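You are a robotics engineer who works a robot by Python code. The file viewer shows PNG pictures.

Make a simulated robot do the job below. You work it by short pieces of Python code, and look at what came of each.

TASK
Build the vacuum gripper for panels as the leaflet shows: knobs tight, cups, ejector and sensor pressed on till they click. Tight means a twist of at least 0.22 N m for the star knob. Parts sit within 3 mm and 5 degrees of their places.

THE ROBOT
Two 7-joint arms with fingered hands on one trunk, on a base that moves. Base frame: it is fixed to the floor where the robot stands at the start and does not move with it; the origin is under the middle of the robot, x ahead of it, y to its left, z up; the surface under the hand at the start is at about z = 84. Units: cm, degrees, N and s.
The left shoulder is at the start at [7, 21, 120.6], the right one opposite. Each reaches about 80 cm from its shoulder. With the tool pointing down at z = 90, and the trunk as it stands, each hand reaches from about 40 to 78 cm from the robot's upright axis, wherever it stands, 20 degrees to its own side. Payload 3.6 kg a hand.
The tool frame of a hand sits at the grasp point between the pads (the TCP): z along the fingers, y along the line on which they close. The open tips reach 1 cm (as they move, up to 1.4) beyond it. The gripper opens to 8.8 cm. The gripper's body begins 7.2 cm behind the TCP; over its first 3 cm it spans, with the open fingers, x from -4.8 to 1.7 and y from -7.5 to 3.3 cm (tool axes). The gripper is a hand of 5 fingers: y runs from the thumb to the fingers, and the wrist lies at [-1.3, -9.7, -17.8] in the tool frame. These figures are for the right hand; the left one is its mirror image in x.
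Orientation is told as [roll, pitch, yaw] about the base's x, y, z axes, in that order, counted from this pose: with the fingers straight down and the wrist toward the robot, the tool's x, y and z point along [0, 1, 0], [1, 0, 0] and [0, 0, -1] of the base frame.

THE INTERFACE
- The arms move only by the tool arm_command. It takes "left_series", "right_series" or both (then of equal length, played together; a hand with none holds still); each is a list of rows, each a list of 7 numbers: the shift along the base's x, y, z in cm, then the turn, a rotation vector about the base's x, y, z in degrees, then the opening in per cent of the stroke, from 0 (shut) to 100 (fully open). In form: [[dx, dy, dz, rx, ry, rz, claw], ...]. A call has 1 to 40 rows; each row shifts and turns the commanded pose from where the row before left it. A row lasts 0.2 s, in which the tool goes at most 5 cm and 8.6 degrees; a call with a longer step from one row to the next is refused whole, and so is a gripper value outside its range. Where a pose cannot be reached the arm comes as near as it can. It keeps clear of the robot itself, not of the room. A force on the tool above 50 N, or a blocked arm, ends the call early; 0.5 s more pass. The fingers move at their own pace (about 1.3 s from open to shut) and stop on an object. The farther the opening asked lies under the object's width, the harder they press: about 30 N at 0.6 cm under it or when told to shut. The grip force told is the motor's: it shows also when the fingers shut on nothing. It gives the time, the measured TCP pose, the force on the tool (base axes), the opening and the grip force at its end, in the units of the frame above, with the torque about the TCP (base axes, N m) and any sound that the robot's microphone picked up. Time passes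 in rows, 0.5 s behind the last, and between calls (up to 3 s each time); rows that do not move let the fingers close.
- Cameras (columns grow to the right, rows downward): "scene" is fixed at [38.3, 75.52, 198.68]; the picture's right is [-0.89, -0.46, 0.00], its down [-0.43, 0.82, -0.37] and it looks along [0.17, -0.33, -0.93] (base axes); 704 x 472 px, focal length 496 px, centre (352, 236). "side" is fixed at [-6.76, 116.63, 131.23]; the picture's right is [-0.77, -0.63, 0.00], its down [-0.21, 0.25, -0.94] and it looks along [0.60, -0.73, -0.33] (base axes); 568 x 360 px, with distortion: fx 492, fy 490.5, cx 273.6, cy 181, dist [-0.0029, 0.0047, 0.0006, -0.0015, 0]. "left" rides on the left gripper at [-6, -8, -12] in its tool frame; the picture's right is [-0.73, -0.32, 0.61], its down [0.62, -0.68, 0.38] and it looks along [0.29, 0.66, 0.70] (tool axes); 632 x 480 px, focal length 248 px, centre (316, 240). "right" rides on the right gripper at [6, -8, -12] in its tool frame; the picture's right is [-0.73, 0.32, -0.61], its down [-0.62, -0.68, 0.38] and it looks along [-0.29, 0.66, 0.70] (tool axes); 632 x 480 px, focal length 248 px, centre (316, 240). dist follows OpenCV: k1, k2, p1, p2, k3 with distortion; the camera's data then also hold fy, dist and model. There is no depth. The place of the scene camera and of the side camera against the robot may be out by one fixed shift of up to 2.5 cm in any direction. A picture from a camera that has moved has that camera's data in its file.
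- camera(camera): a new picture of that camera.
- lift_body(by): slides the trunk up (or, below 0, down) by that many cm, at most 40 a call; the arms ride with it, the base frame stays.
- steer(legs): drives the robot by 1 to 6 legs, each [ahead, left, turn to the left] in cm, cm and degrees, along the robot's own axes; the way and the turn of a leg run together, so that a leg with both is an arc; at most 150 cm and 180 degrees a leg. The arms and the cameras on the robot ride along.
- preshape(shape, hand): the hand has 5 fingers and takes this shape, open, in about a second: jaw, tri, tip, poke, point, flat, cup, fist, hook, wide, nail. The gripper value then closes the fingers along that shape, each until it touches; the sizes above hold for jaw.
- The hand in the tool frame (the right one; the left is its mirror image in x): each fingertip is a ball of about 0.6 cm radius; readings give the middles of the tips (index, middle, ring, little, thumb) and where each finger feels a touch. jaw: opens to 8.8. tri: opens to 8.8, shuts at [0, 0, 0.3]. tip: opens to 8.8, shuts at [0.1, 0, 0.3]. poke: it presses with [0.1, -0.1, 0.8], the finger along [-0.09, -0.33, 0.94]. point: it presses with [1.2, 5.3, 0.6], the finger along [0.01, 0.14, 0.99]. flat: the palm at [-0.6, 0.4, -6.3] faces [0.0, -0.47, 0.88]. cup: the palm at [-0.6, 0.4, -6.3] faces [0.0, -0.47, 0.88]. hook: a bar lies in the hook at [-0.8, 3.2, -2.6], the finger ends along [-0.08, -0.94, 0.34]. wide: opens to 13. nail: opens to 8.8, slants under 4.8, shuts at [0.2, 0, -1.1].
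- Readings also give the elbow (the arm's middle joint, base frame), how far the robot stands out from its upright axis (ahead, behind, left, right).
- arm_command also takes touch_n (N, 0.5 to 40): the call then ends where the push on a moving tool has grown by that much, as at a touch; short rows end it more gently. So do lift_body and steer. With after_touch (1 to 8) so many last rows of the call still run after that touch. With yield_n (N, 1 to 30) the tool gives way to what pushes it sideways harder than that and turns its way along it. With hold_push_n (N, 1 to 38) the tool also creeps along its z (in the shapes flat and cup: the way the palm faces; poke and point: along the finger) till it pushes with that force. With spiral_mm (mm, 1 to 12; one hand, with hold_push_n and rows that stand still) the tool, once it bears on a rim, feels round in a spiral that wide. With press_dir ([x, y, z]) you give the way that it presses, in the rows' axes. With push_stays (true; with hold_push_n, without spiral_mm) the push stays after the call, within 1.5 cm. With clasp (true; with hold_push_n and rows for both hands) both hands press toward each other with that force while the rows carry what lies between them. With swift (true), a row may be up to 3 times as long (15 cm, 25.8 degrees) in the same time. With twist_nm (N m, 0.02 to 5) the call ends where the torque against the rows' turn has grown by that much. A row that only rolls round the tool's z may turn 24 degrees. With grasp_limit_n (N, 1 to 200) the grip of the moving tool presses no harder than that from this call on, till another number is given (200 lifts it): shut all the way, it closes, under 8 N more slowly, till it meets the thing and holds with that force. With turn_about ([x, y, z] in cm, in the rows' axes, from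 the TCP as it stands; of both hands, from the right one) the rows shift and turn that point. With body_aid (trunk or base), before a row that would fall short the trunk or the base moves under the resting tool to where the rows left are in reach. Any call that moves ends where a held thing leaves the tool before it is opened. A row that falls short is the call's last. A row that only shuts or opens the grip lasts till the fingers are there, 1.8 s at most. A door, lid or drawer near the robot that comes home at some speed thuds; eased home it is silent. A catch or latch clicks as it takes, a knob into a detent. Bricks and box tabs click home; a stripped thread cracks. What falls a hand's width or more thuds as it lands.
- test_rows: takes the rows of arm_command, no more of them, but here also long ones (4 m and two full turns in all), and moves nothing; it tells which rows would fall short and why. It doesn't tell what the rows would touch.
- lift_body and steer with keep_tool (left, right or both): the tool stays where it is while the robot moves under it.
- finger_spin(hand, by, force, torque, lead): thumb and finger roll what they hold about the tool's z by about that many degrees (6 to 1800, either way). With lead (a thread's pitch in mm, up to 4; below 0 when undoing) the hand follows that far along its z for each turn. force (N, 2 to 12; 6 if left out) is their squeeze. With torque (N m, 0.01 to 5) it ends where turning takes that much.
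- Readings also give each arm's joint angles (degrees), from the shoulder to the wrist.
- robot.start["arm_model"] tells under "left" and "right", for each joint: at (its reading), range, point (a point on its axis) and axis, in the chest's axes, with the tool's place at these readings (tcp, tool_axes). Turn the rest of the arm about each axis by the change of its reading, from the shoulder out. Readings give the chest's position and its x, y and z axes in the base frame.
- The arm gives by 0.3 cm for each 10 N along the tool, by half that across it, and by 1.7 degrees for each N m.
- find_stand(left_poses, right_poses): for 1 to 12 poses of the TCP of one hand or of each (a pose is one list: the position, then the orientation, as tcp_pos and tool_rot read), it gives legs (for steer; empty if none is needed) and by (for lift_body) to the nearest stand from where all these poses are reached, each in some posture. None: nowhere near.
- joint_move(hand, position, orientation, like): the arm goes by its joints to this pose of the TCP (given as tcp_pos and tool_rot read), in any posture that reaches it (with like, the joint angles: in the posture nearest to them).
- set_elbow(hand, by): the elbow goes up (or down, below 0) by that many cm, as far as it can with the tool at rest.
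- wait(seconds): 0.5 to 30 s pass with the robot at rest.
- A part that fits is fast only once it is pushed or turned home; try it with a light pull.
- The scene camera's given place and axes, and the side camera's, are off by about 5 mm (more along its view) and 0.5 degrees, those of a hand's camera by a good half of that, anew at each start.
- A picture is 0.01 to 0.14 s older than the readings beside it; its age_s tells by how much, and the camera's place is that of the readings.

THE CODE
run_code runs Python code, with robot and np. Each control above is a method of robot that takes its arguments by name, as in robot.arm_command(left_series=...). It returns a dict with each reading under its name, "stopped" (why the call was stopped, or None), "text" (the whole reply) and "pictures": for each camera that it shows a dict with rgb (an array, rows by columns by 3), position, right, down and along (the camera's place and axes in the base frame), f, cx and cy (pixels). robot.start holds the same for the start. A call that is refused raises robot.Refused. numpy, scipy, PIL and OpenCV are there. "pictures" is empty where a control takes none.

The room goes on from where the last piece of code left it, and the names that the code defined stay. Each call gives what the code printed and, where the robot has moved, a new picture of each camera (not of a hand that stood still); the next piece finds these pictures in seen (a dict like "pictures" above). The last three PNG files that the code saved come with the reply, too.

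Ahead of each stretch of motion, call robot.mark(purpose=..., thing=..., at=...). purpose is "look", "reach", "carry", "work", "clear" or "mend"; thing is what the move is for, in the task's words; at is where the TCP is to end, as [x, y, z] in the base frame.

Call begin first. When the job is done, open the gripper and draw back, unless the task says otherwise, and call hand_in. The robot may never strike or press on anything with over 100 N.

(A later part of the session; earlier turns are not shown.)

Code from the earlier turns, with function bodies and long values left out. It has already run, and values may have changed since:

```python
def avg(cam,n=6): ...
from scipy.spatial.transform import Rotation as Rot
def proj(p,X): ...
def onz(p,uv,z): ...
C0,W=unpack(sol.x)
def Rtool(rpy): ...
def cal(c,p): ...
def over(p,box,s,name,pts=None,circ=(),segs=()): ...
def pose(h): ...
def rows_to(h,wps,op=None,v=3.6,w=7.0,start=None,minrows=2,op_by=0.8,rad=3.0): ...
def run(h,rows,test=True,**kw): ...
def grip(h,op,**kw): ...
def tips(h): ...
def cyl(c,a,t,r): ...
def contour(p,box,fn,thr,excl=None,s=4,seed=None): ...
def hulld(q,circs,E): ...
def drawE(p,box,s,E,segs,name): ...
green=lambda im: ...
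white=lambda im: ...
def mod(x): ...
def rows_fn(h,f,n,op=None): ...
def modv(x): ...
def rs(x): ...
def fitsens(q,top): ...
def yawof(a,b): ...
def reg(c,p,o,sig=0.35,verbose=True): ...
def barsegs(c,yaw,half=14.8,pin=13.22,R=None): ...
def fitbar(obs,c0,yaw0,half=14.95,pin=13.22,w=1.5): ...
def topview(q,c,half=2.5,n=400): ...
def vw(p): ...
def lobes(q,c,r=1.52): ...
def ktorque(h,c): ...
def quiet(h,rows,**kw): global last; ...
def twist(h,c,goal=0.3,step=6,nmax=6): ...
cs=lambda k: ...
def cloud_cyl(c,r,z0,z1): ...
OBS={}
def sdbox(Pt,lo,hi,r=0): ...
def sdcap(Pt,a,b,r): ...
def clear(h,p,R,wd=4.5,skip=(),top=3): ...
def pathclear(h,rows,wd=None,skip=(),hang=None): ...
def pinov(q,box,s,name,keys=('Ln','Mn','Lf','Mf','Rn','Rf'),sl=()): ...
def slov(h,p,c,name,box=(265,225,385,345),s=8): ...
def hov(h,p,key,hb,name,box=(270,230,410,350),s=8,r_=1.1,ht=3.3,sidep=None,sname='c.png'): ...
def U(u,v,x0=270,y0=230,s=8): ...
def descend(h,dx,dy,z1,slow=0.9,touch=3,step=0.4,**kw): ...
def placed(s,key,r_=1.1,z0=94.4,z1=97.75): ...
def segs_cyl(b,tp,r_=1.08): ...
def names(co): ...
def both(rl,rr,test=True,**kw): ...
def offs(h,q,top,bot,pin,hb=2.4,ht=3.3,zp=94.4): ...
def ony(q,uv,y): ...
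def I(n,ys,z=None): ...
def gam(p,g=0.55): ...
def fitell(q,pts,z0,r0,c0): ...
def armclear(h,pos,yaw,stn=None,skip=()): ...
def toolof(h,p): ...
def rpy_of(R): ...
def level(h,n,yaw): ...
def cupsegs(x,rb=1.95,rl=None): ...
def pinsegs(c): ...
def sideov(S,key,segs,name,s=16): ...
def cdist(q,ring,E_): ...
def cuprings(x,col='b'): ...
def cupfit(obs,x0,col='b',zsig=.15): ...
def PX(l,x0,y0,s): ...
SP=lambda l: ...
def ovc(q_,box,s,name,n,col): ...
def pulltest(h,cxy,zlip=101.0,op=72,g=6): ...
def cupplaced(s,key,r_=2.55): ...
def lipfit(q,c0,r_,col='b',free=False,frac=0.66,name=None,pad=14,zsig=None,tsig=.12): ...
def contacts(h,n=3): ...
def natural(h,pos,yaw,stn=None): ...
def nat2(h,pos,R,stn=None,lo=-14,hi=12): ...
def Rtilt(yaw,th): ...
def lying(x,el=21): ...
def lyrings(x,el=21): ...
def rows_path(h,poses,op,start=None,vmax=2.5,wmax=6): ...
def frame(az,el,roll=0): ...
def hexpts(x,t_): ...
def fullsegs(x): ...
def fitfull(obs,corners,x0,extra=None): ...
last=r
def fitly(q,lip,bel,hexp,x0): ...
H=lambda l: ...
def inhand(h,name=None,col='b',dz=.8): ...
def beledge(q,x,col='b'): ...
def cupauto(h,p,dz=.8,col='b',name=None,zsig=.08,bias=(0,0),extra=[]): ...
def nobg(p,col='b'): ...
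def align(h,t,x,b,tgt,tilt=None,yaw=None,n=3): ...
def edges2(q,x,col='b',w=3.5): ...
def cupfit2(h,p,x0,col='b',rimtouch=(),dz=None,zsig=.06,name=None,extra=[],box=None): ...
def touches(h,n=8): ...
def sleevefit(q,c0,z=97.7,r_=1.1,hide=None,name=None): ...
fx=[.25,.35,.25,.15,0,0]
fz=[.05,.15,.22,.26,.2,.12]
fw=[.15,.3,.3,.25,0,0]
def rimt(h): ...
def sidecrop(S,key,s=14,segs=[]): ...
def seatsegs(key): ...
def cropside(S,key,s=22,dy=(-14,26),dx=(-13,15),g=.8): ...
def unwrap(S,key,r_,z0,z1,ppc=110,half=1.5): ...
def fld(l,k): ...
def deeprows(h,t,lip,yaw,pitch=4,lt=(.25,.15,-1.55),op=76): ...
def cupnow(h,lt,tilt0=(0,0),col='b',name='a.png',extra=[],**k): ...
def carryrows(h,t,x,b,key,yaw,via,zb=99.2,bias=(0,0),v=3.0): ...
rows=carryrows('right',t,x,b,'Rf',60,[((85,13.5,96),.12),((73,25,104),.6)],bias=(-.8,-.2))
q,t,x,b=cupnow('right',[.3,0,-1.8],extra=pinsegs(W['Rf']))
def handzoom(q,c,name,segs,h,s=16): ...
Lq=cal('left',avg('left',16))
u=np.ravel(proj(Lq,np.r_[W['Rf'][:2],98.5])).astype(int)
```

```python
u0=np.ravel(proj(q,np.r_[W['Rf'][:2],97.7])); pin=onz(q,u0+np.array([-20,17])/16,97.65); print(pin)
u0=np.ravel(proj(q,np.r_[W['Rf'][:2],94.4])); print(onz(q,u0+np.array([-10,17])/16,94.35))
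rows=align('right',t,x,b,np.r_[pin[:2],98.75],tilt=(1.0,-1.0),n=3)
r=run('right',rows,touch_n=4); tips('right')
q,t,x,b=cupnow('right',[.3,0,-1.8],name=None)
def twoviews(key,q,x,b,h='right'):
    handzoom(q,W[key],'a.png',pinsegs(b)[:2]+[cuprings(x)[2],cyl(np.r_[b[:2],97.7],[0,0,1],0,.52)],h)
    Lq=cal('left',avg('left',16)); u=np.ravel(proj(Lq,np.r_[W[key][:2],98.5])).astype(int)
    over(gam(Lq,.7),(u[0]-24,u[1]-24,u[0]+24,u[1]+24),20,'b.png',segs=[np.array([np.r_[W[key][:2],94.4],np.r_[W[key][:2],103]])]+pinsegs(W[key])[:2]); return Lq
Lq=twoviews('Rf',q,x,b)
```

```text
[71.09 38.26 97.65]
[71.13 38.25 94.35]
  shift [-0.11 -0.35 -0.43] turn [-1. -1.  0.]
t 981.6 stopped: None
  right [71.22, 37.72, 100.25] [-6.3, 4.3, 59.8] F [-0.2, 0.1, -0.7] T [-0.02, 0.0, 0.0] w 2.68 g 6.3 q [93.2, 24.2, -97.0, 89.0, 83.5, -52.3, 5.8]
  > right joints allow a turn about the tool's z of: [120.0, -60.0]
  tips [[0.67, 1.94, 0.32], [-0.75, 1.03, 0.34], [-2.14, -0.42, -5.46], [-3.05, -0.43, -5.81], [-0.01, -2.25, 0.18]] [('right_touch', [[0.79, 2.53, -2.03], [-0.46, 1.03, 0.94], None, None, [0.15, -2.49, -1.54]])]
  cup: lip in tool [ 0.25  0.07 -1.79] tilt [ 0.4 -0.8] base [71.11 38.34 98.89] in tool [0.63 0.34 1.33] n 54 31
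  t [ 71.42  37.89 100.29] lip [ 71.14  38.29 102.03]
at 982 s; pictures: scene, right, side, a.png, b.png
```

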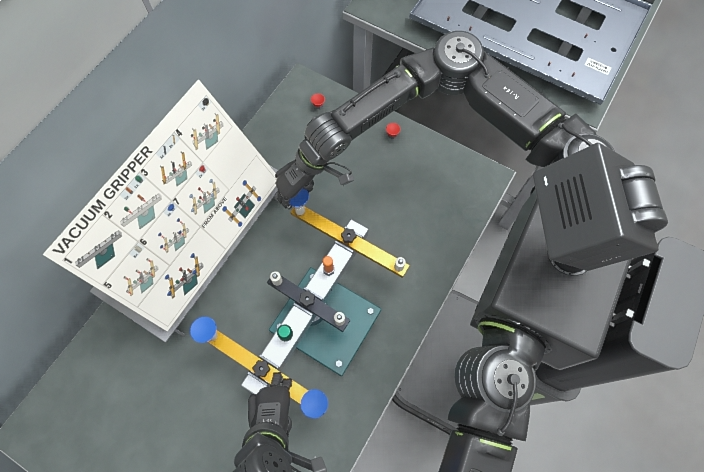

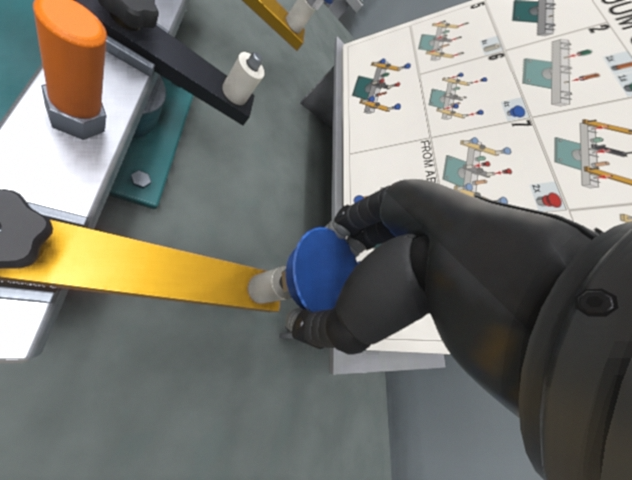

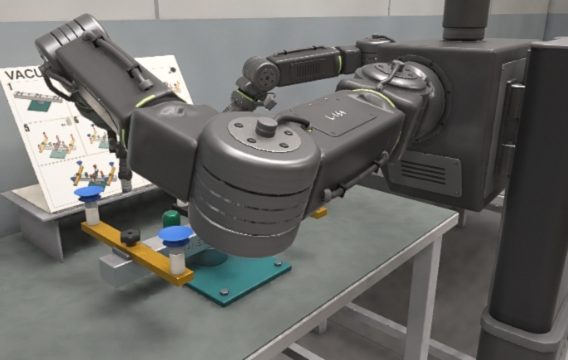

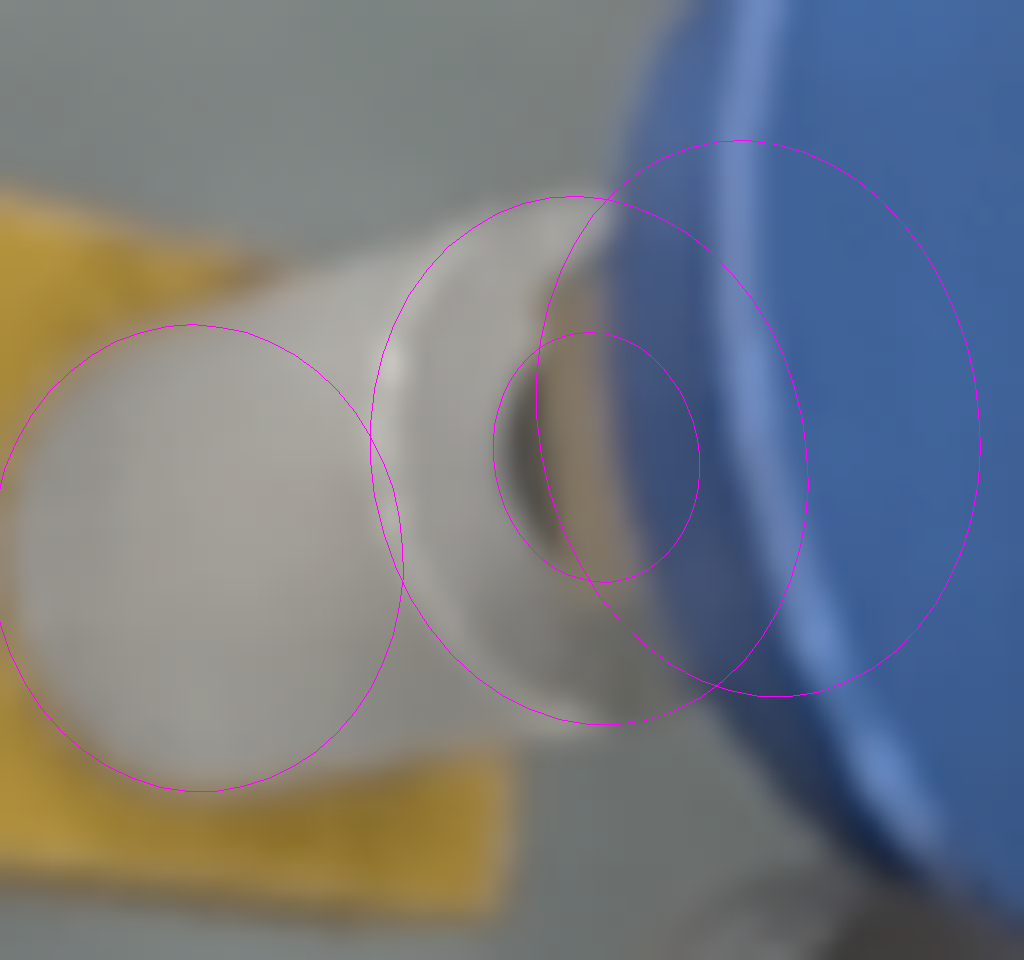

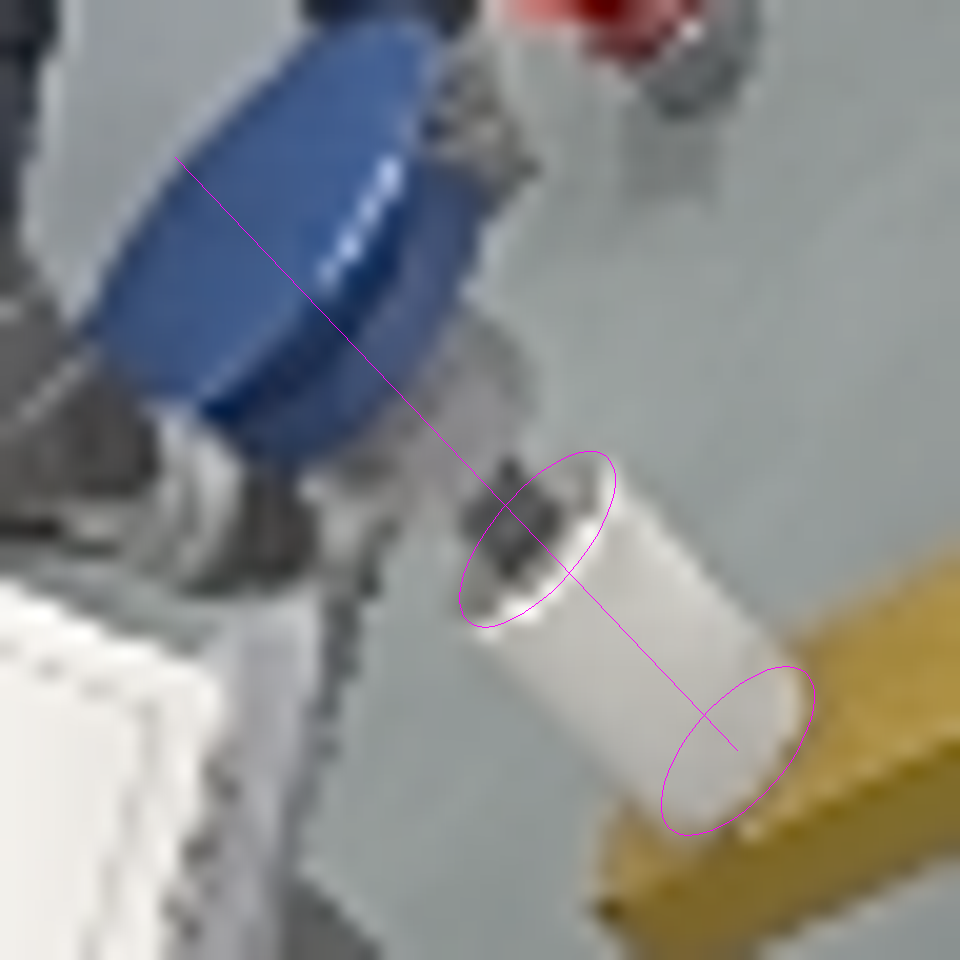

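```python
rows=[[0.02,0,-.12,0,0,0,0]]+[[0,0,-.13,0,0,0,0]]*6
r=run('right',rows,touch_n=4); tips('right')
q,t,x,b=cupnow('right',[.3,0,-1.8],name=None)
Lq=twoviews('Rf',q,x,b)
```

```text
t 983.7 stopped: None
  right [71.36, 37.73, 99.2] [-6.3, 4.4, 60.0] F [0.8, -0.1, -1.1] T [0.01, 0.02, 0.01] w 2.73 g 5.8 q [92.3, 24.1, -97.3, 88.9, 82.5, -51.6, 6.0]
  > right joints allow a turn about the tool's z of: [120.0, -60.0]
  tips [[0.8, 1.9, 0.29], [-0.82, 1.03, 0.16], [-2.14, -0.42, -5.46], [-3.05, -0.43, -5.81], [0.09, -2.15, 0.28]] [('right_touch', [[0.74, 2.47, -2.02], [-0.6, 1.28, 0.18], None, None, [0.31, -2.45, -1.59]])]
  cup: lip in tool [ 0.32  0.08 -1.85] tilt [-1.2 -1.3] base [71.14 38.35 97.82] in tool [0.63 0.42 1.27] n 57 29
  t [71.41 37.83 99.18] lip [ 71.08  38.28 100.97]
at 984 s; pictures: scene, right, side, a.png, b.png
```

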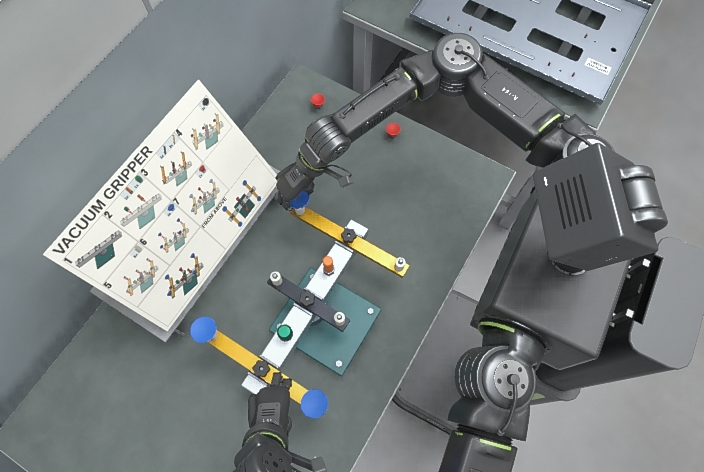

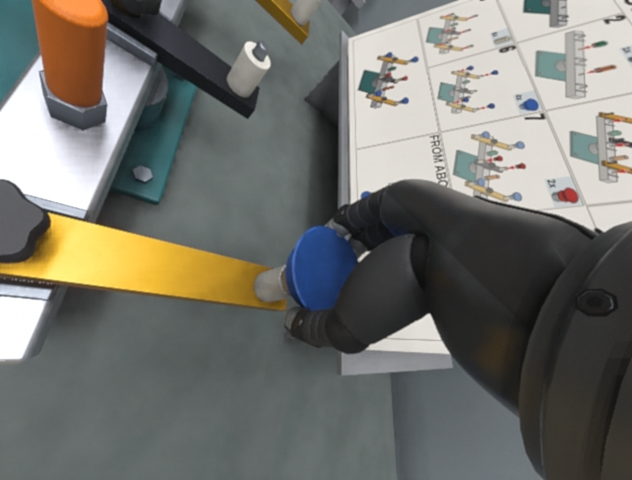

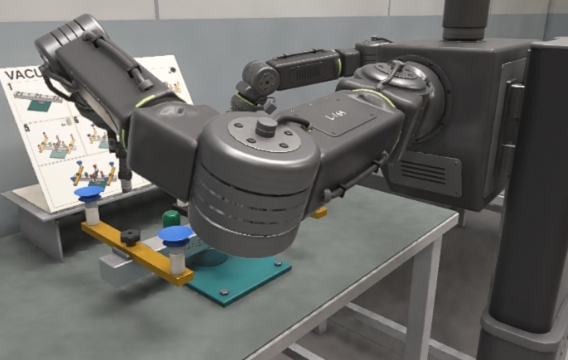

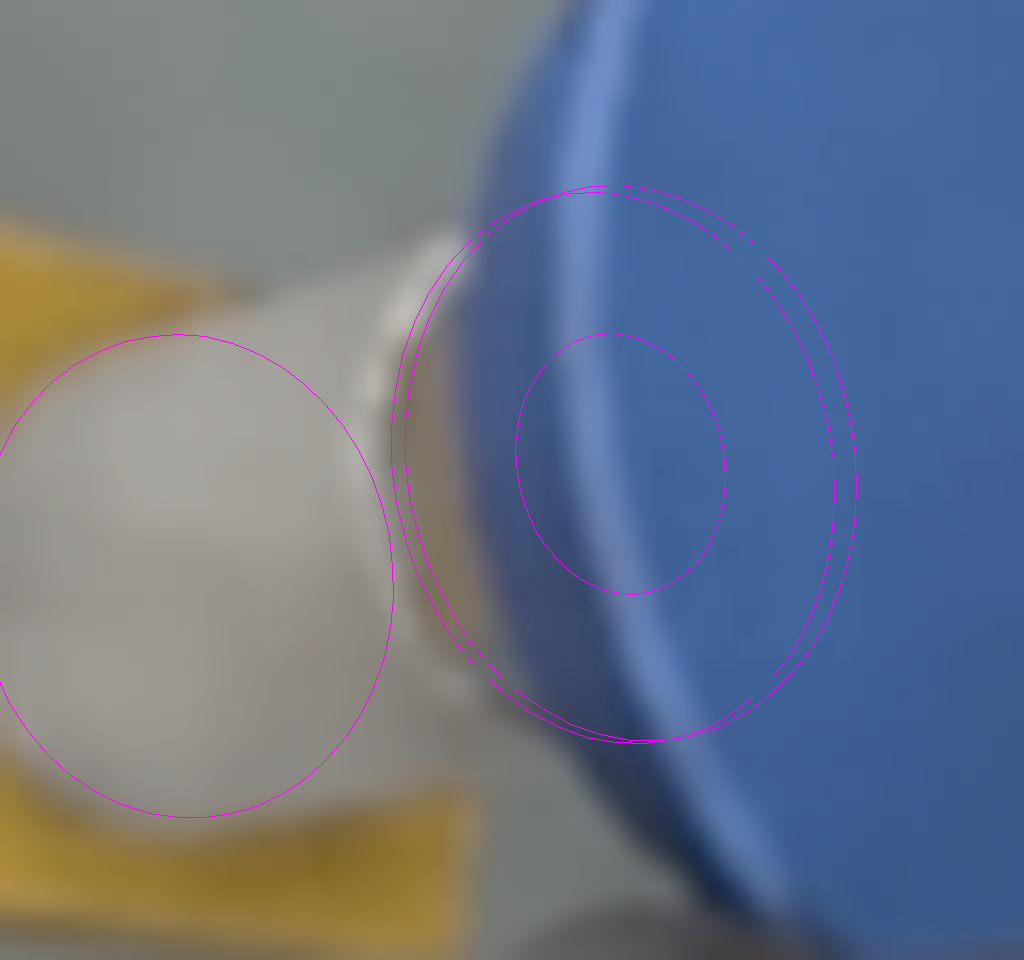

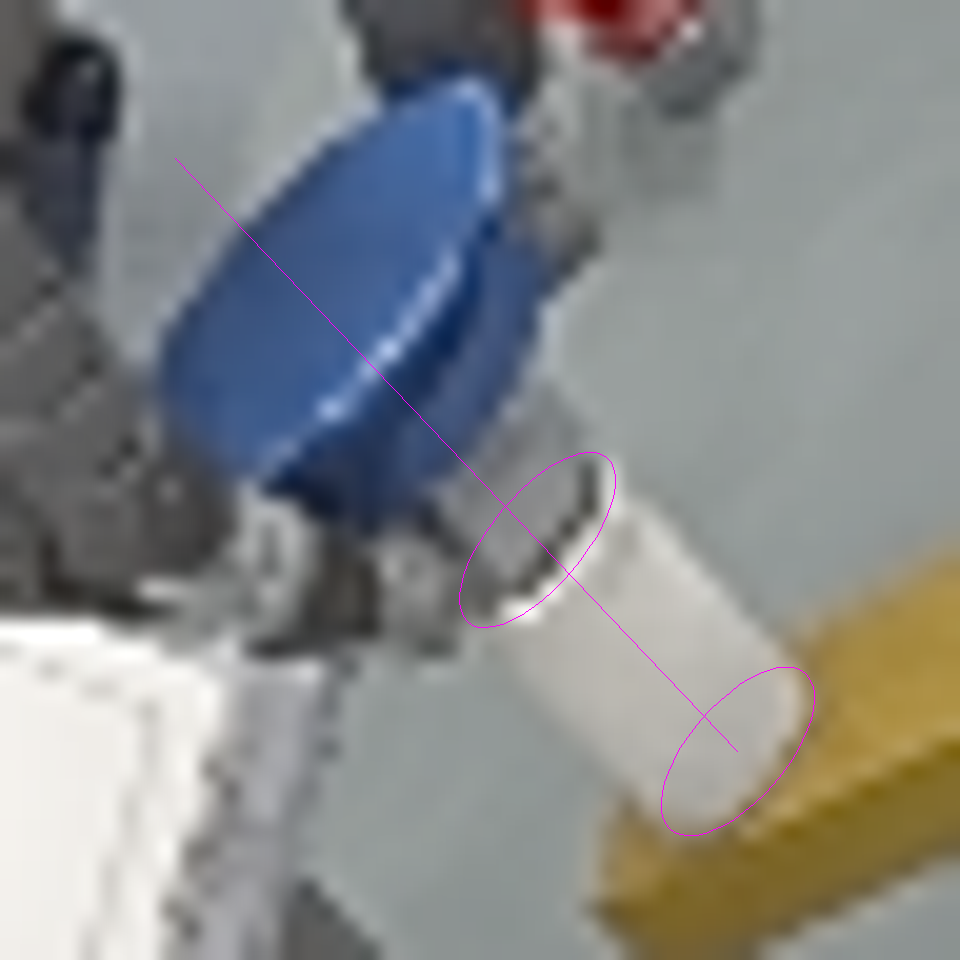

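```python
robot.mark(purpose='work',thing='blue cup',at=[71.36,37.73,98.95])
r=run('right',[[0,0,-.12,0,0,0,0]]*2+[[0,0,0,0,0,0,0]]*3,touch_n=6); tips('right'); print([l for l in r['text'].split('\n') if 'right_mean' in l])
q,t,x,b=cupnow('right',[.3,0,-1.9],name=None)
Lq=twoviews('Rf',q,x,b)
```

```text
t 984.8 stopped: None
  right [71.43, 37.62, 99.17] [-6.3, 4.4, 60.0] F [1.8, -0.2, 2.4] T [0.03, -0.03, -0.05] w 2.65 g 6.1 q [92.1, 24.1, -97.4, 88.8, 82.2, -51.4, 6.1]
  > right joints allow a turn about the tool's z of: [120.0, -60.0]
  tips [[0.8, 1.9, 0.29], [-0.66, 1.06, 0.32], [-2.14, -0.42, -5.46], [-3.05, -0.43, -5.81], [0.09, -2.15, 0.28]] [('right_touch', [[0.76, 2.49, -2.01], [-0.35, 0.95, 0.52], None, None, [0.26, -2.51, -1.55]])]
['right_mean force: [2.57, -0.82, 1.35]']
  cup: lip in tool [ 0.32  0.11 -1.82] tilt [-0.4 -1.8] base [71.16 38.43 97.72] in tool [0.69 0.45 1.29] n 57 30
  t [71.45 37.87 99.1 ] lip [ 71.13  38.34 100.87]
at 985 s; pictures: scene, side, a.png, b.png
```

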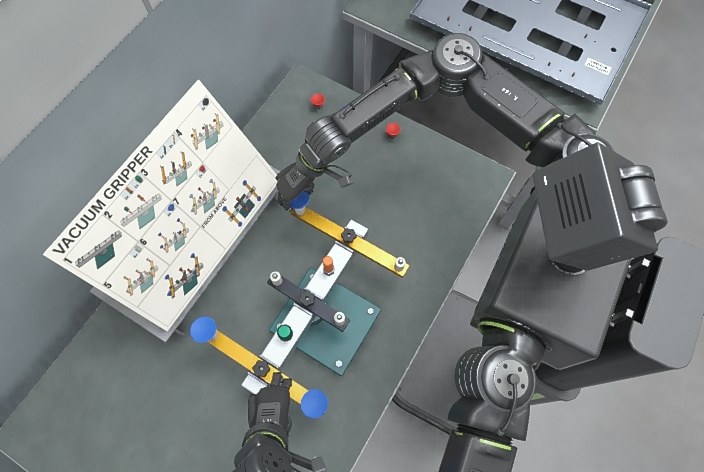

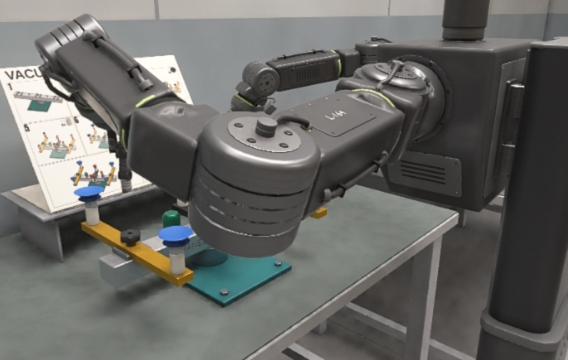

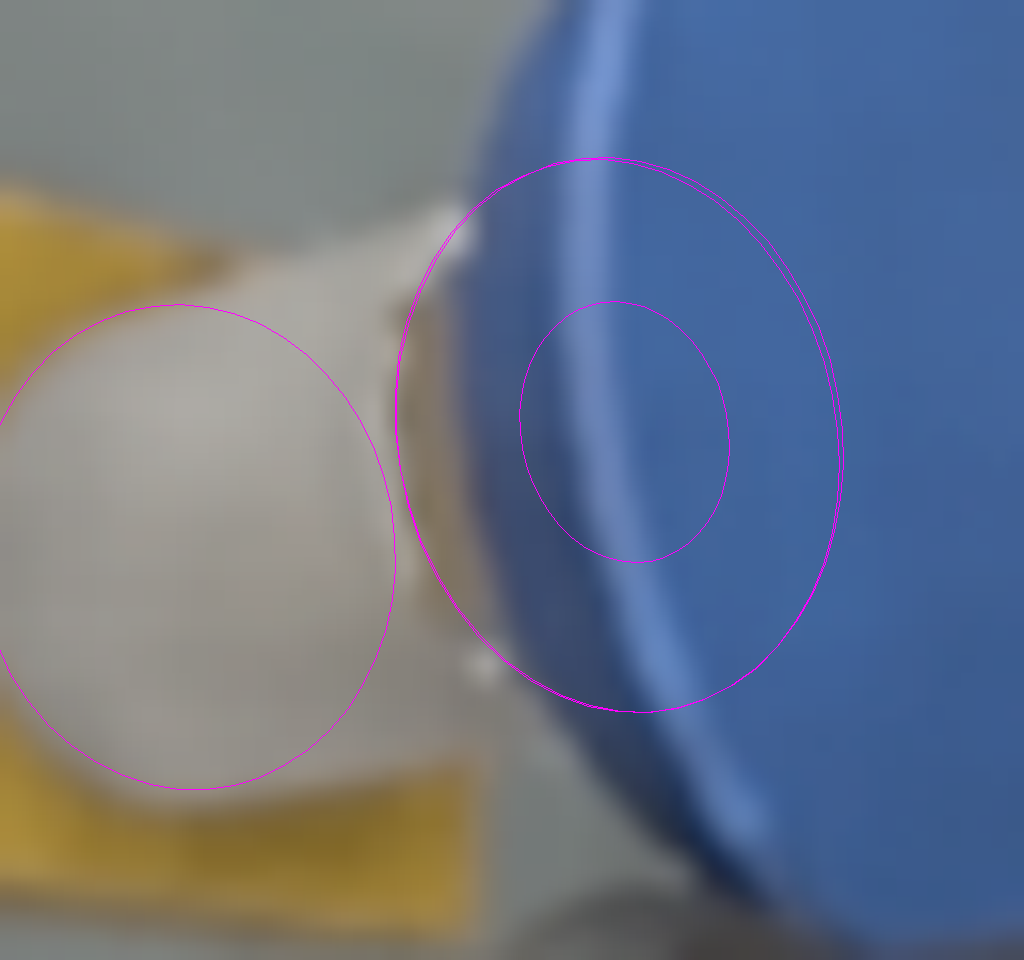

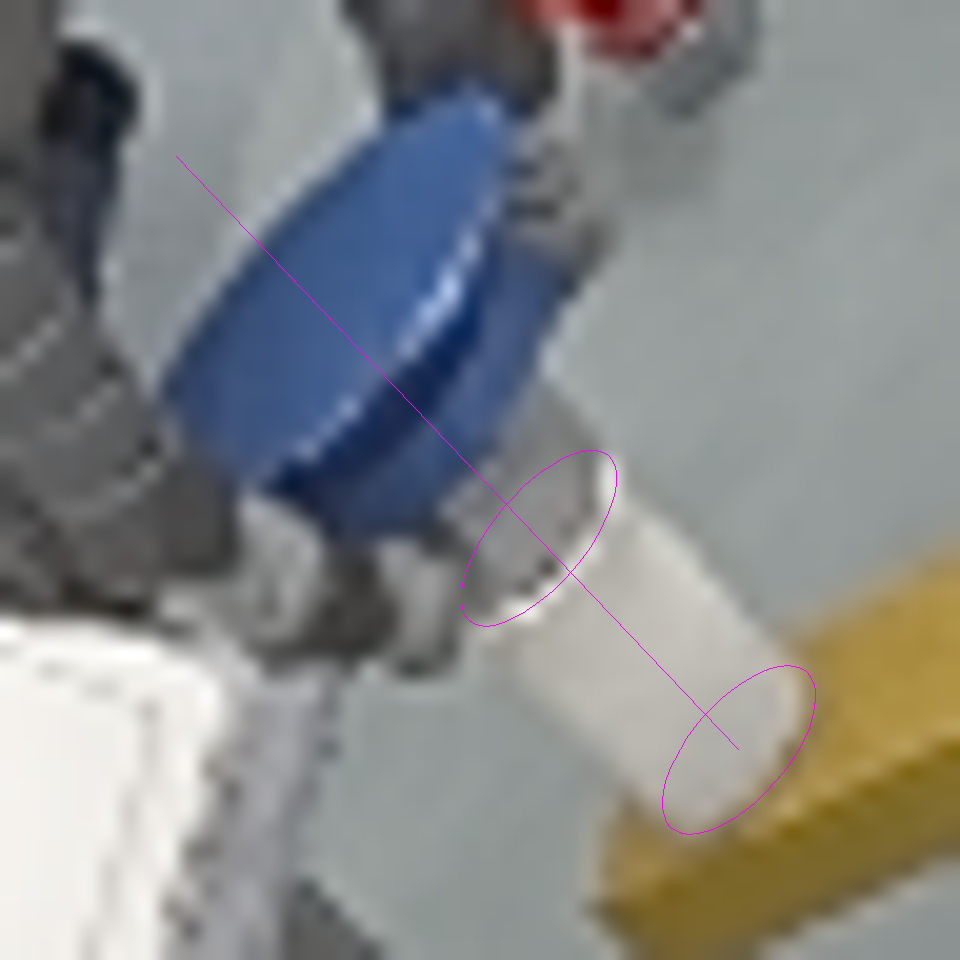

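```python
def letgo(h,c,yaw,z=102.6,op=78):
    robot.mark(purpose='clear',thing='cup',at=[float(c[0]),float(c[1]),z])
    w0=last[h+'_width']/8.8*100-5
    r=run(h,[[0,0,0,0,0,0,float(w0+(op-w0)*f)] for f in (0,.1,.22,.37,.55,.77,1,1)],test=False)
    p0,R_=pose(h); w=Rot.from_matrix(Rtool([0,0,yaw])@R_.T).as_rotvec(degrees=True); d=np.r_[c,z]-p0
    return run(h,[[float(d[0]*a),float(d[1]*a),float(d[2]*c_),*map(float,w*e_),op] for a,c_,e_ in zip(fx,fz,fw)],touch_n=4)
LqA=Lq
r=letgo('right',[71.12,38.22],60)
q,t,x,b=cupnow('right',[0,0,1.7],name='c.png',dz=-1.7,zsig=.2)
LqB=twoviews('Rf',q,x,b)
```

```text
t 987.8 stopped: None
  right [71.37, 37.81, 99.04] [-6.3, 4.4, 60.0] F [0.2, 0.2, 0.8] T [0.0, 0.02, 0.03] w 6.85 g 0.0 q [92.0, 24.1, -97.4, 88.8, 82.3, -51.4, 6.0]
  > right joints allow a turn about the tool's z of: [120.0, -60.0]
t 989.9 stopped: None
  right [71.09, 38.13, 102.54] [-0.3, 0.2, 60.3] F [-0.6, -0.7, 0.0] T [0.01, 0.0, 0.02] w 6.85 g 0.0 q [91.8, 26.4, -92.0, 88.3, 90.1, -51.9, 2.0]
  > right joints allow a turn about the tool's z of: [130.0, -60.0]
  cup: lip in tool [ 0.23 -0.03  1.5 ] tilt [-0.4 -1. ] base [70.97 38.41 97.99] in tool [0.24 0.05 4.65] n 96 14
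  t [ 71.17  38.27 102.64] lip [ 70.94  38.36 101.14]
at 990 s; pictures: scene, right, side, c.png, a.png, b.png
```

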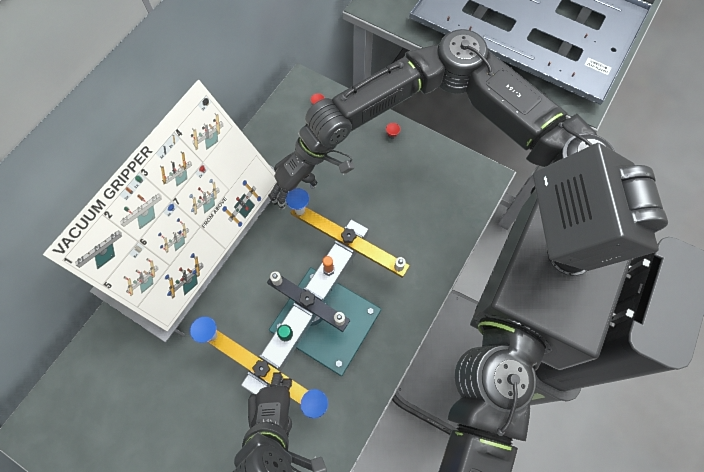

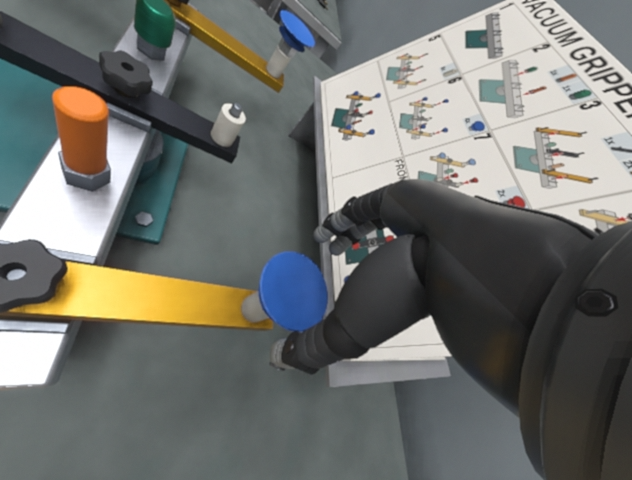

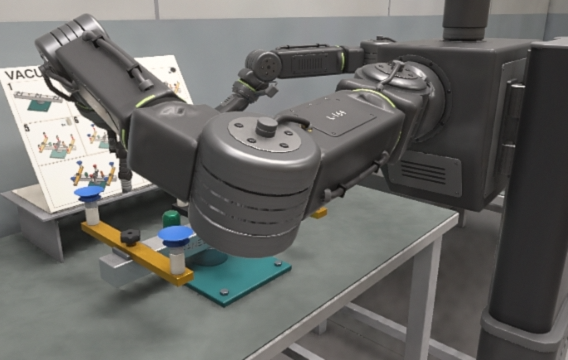

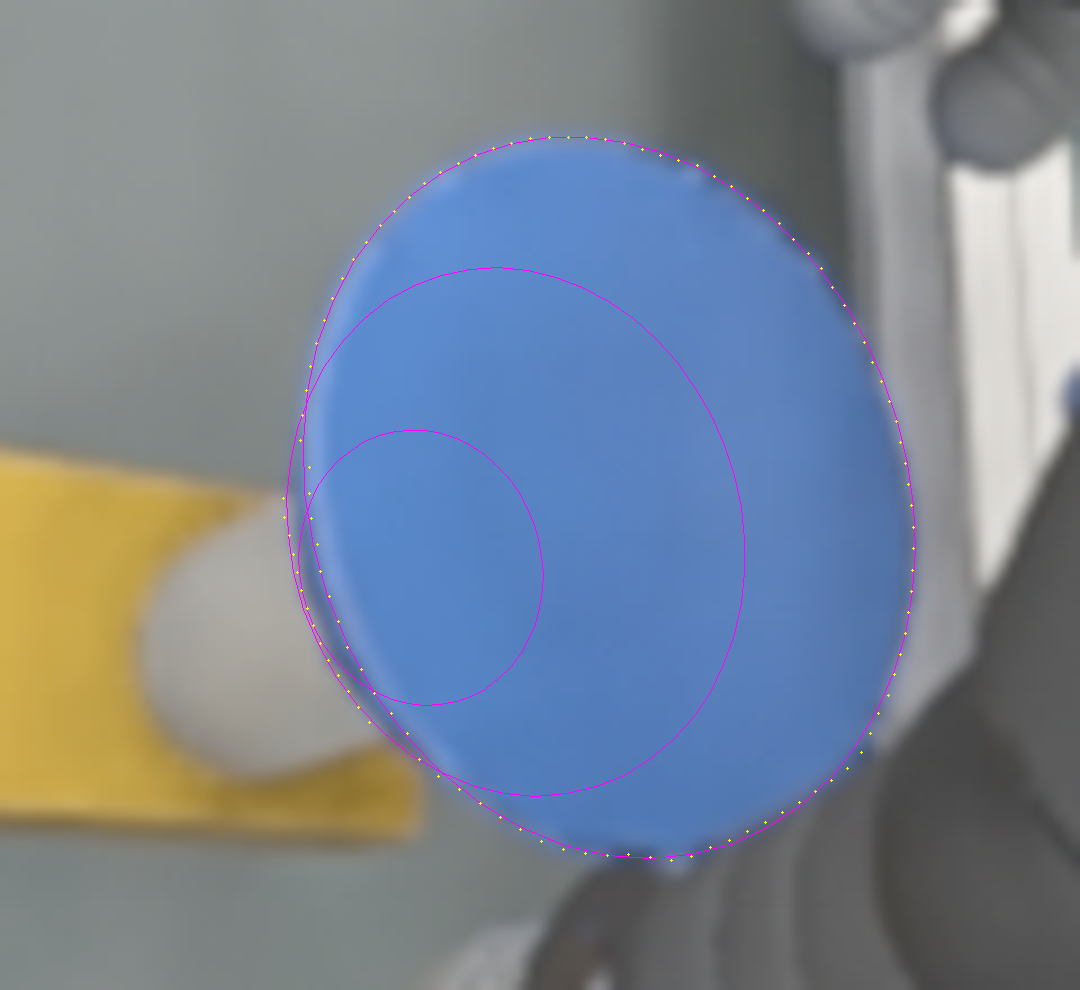

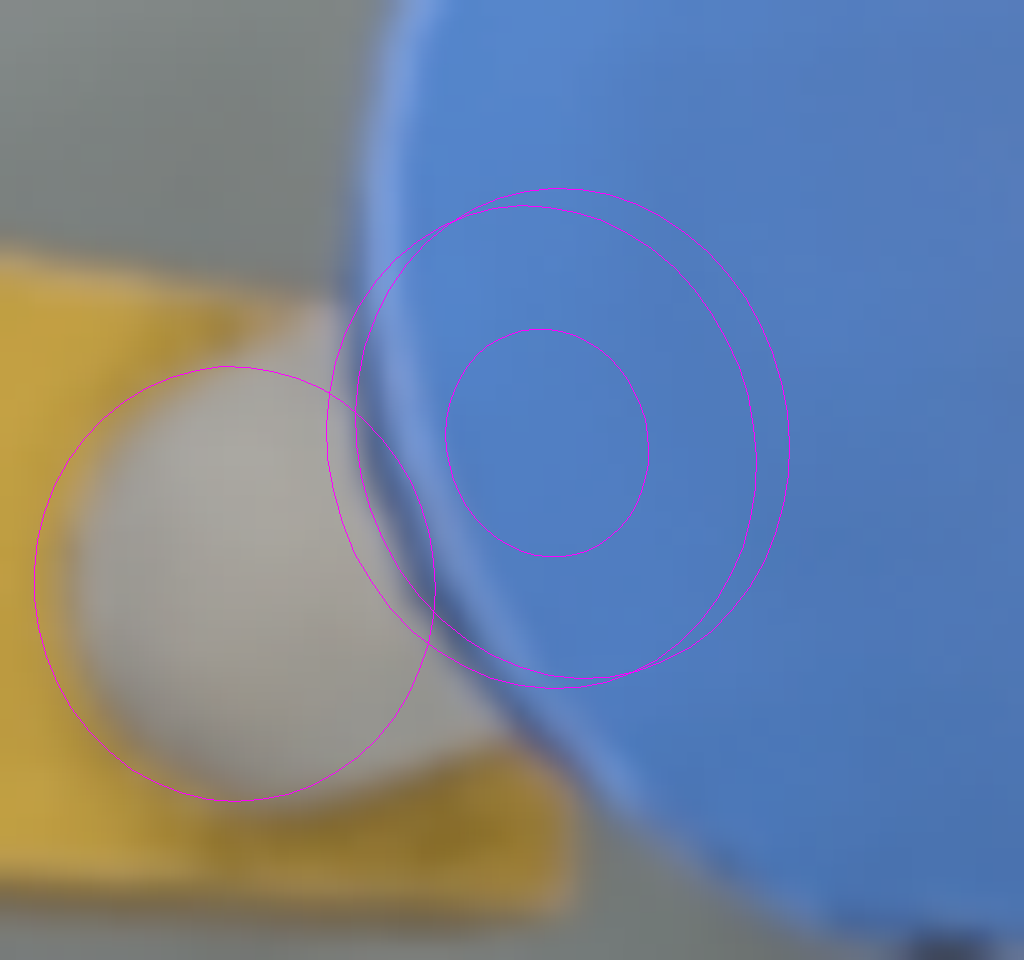

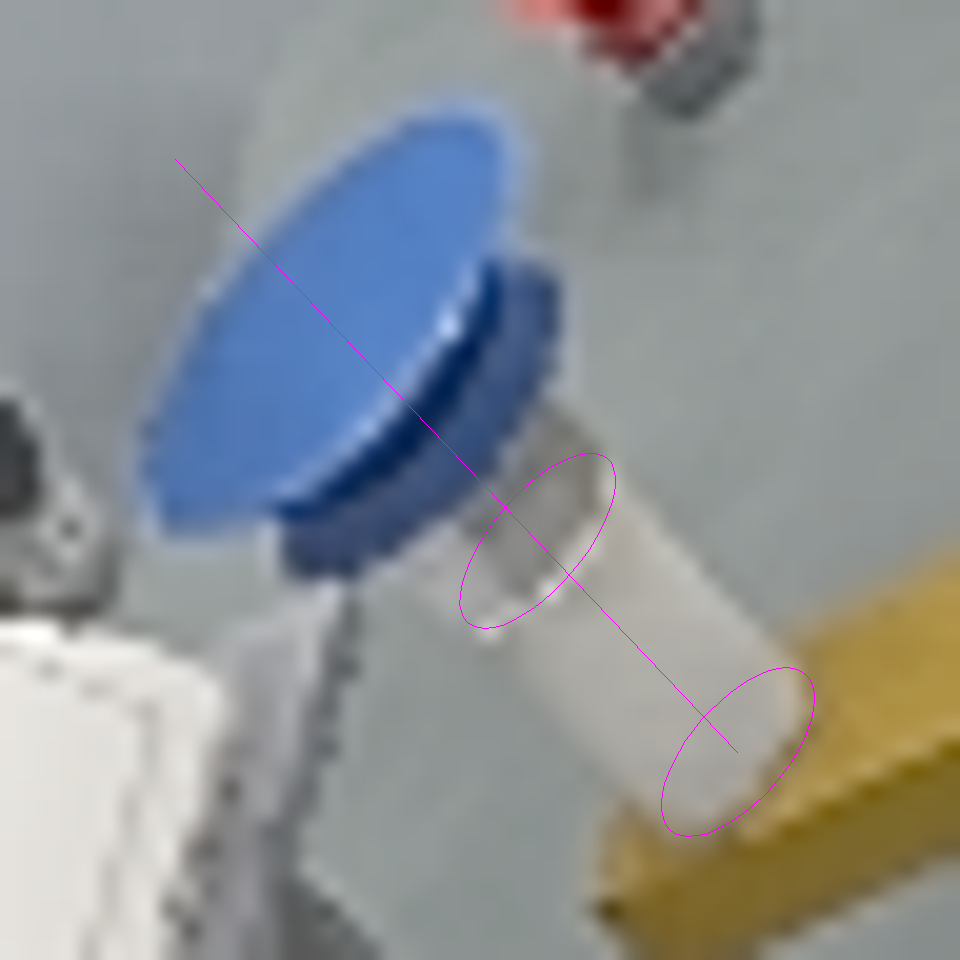

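```python
robot.mark(purpose='work',thing='blue cup',at=[71.1,38.25,101.7])
r=grip('right',0,grasp_limit_n=12)
rows=[[-.05,.08,-.25,0,0,0,0],[0,0,-.25,0,0,0,0]]+[[0,0,-.12,0,0,0,0]]*14
r=run('right',rows,touch_n=14); tips('right')
LqC=twoviews('Rf',cal('right',avg('right',6)),x,b)
```

```text
t 993.1 stopped: None
  right [71.09, 38.15, 102.53] [-0.3, 0.3, 60.3] F [0.5, -0.2, 0.5] T [-0.01, -0.01, 0.02] w 0.0 g 11.7 q [91.8, 26.4, -92.0, 88.3, 90.1, -52.0, 2.0]
  > right joints allow a turn about the tool's z of: [130.0, -60.0]
t 996.1 stopped: stopped in row 12 (right hand): the force on the tool changed by as much as was asked; the commanded pose now lies on the row's line, as far along as the tool got
  right [71.08, 38.29, 101.75] [-0.1, -0.1, 59.8] F [-0.5, -0.2, 2.2] T [0.01, 0.0, 0.0] w 0.0 g 12.1 q [91.1, 26.3, -93.0, 88.4, 89.3, -50.3, 2.7]
  > right joints allow a turn about the tool's z of: [130.0, -60.0]
  > stopped in row 12 (right hand): the force on the tool changed by as much as was asked; the commanded pose now lies on the row's line, as far along as the tool got
  tips [[0.71, 0.14, 0.38], [-0.72, -0.03, 0.24], [-2.11, -0.38, -5.47], [-3.14, -0.38, -5.9], [0.01, -0.17, 0.11]] []
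at 996 s; pictures: scene, right, side, a.png, b.png
```

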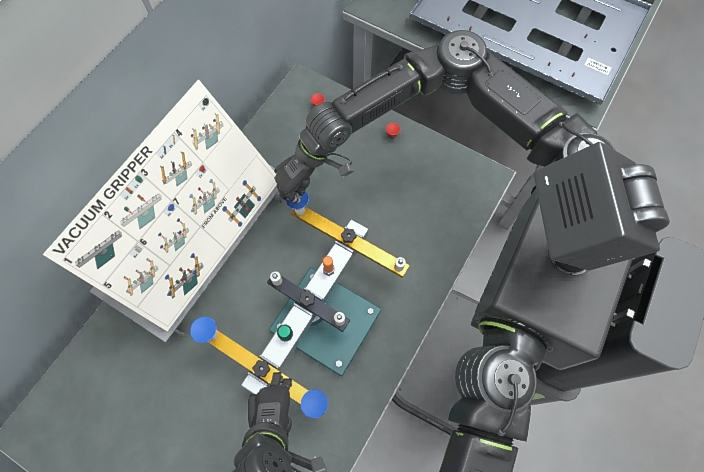

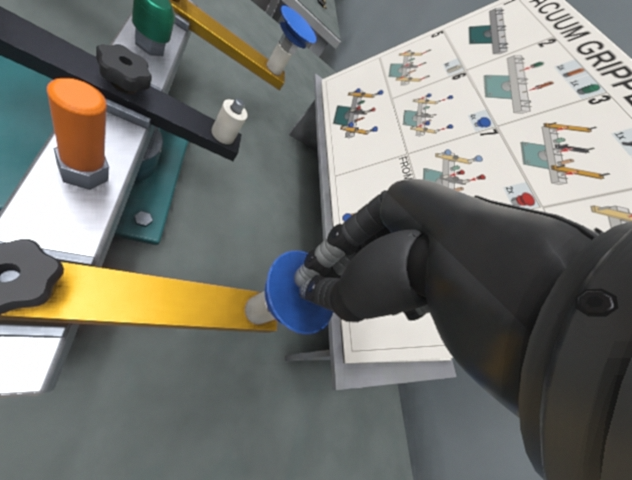

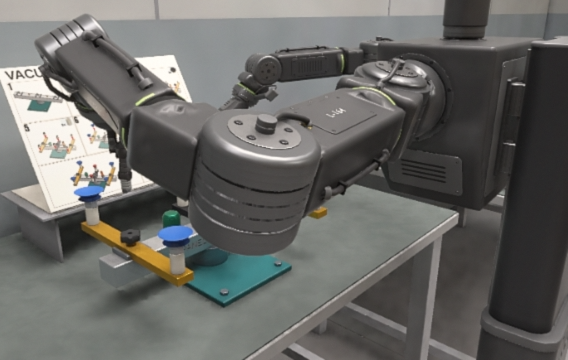

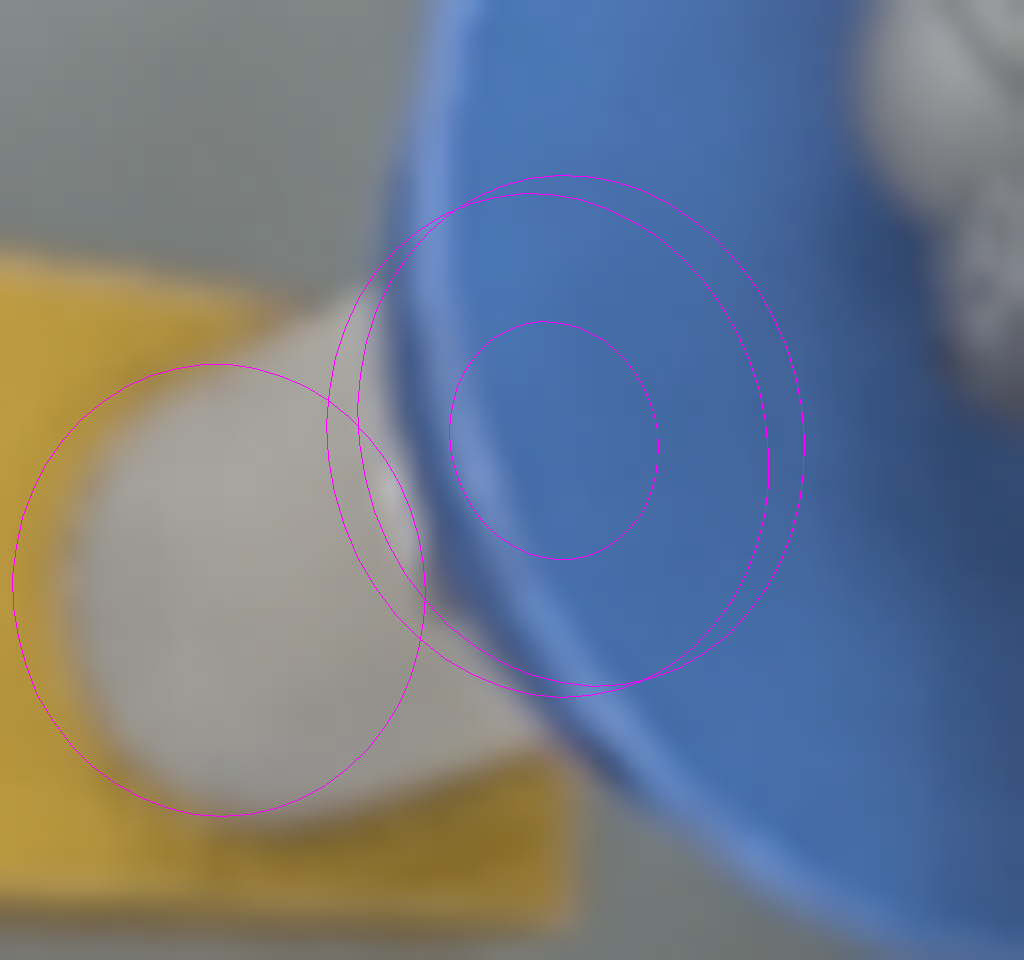

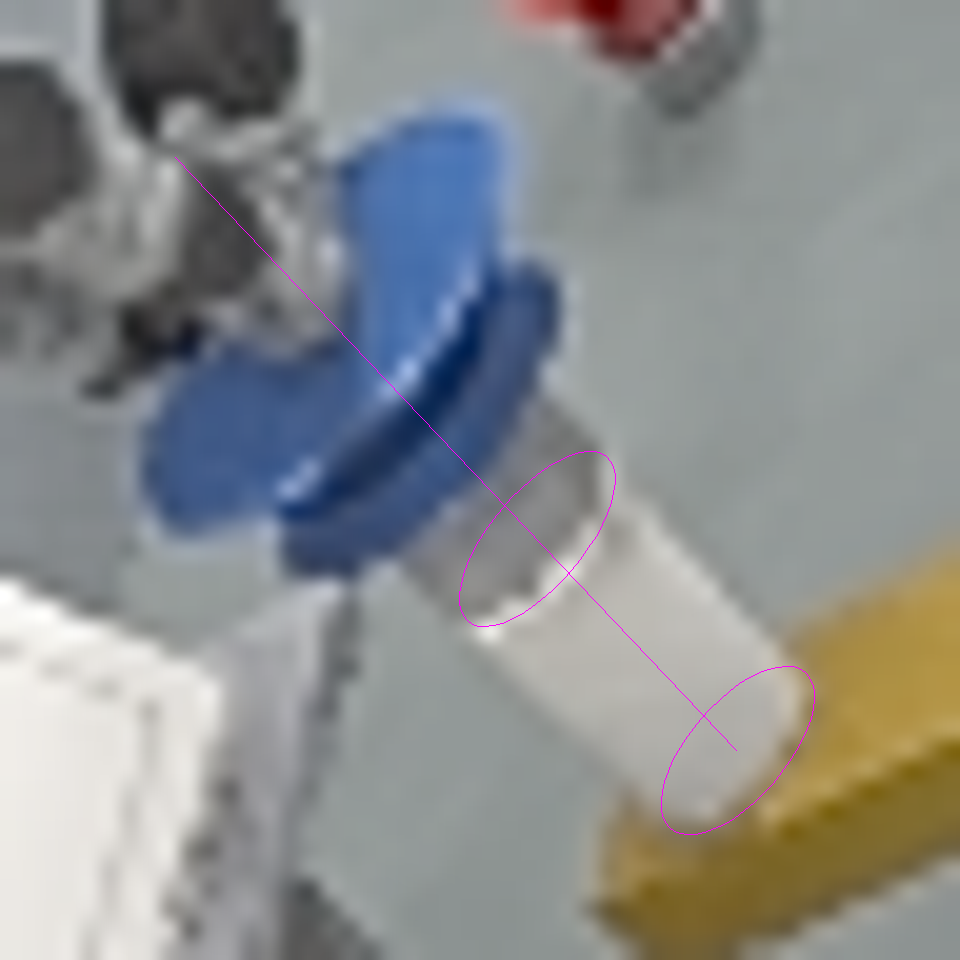

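```python
cupplaced('b2','Rf'); cupplaced('b4','Ln')
c=np.array([44.76,39.9])
rows=rows_to('right',[(70.8,38.3,104.3,62),(48,39.7,104,105),(*c,100.2,108)],op=44,v=3.2,rad=3.5)
print(pathclear('right',rows,skip=('Rf',)),natural('right',[*c,96.8],108))
robot.mark(purpose='reach',thing='sleeve',at=[*map(float,c),96.8])
r=run('right',rows)
p=avg('right',10); q=cal('right',p); t,R_=toolof('right',p); print(t)
handzoom(q,W['Rn'],'a.png',pinsegs(W['Rn']),'right')
```

```text
[(1.7, 'Rn'), (4.7, 'barR'), (6.1, 'ej'), (6.4, 'knobR')] (16, array([  99.,   28., -111.,  128.,   95.,  -36.,  -15.]), array([ 50.,   3., 124.]))
t 999.1 stopped: None
  right [44.75, 39.87, 100.21] [-0.1, 0.1, 108.2] F [0.4, -0.1, 0.1] T [0.0, 0.0, -0.04] w 3.88 g 0.1 q [87.1, 32.7, -91.4, 129.6, 94.5, -53.1, -14.1]
  > right joints allow a turn about the tool's z of: [50.0, -140.0]
[ 44.82  39.98 100.29]
at 999 s; pictures: scene, right, side, a.png
```

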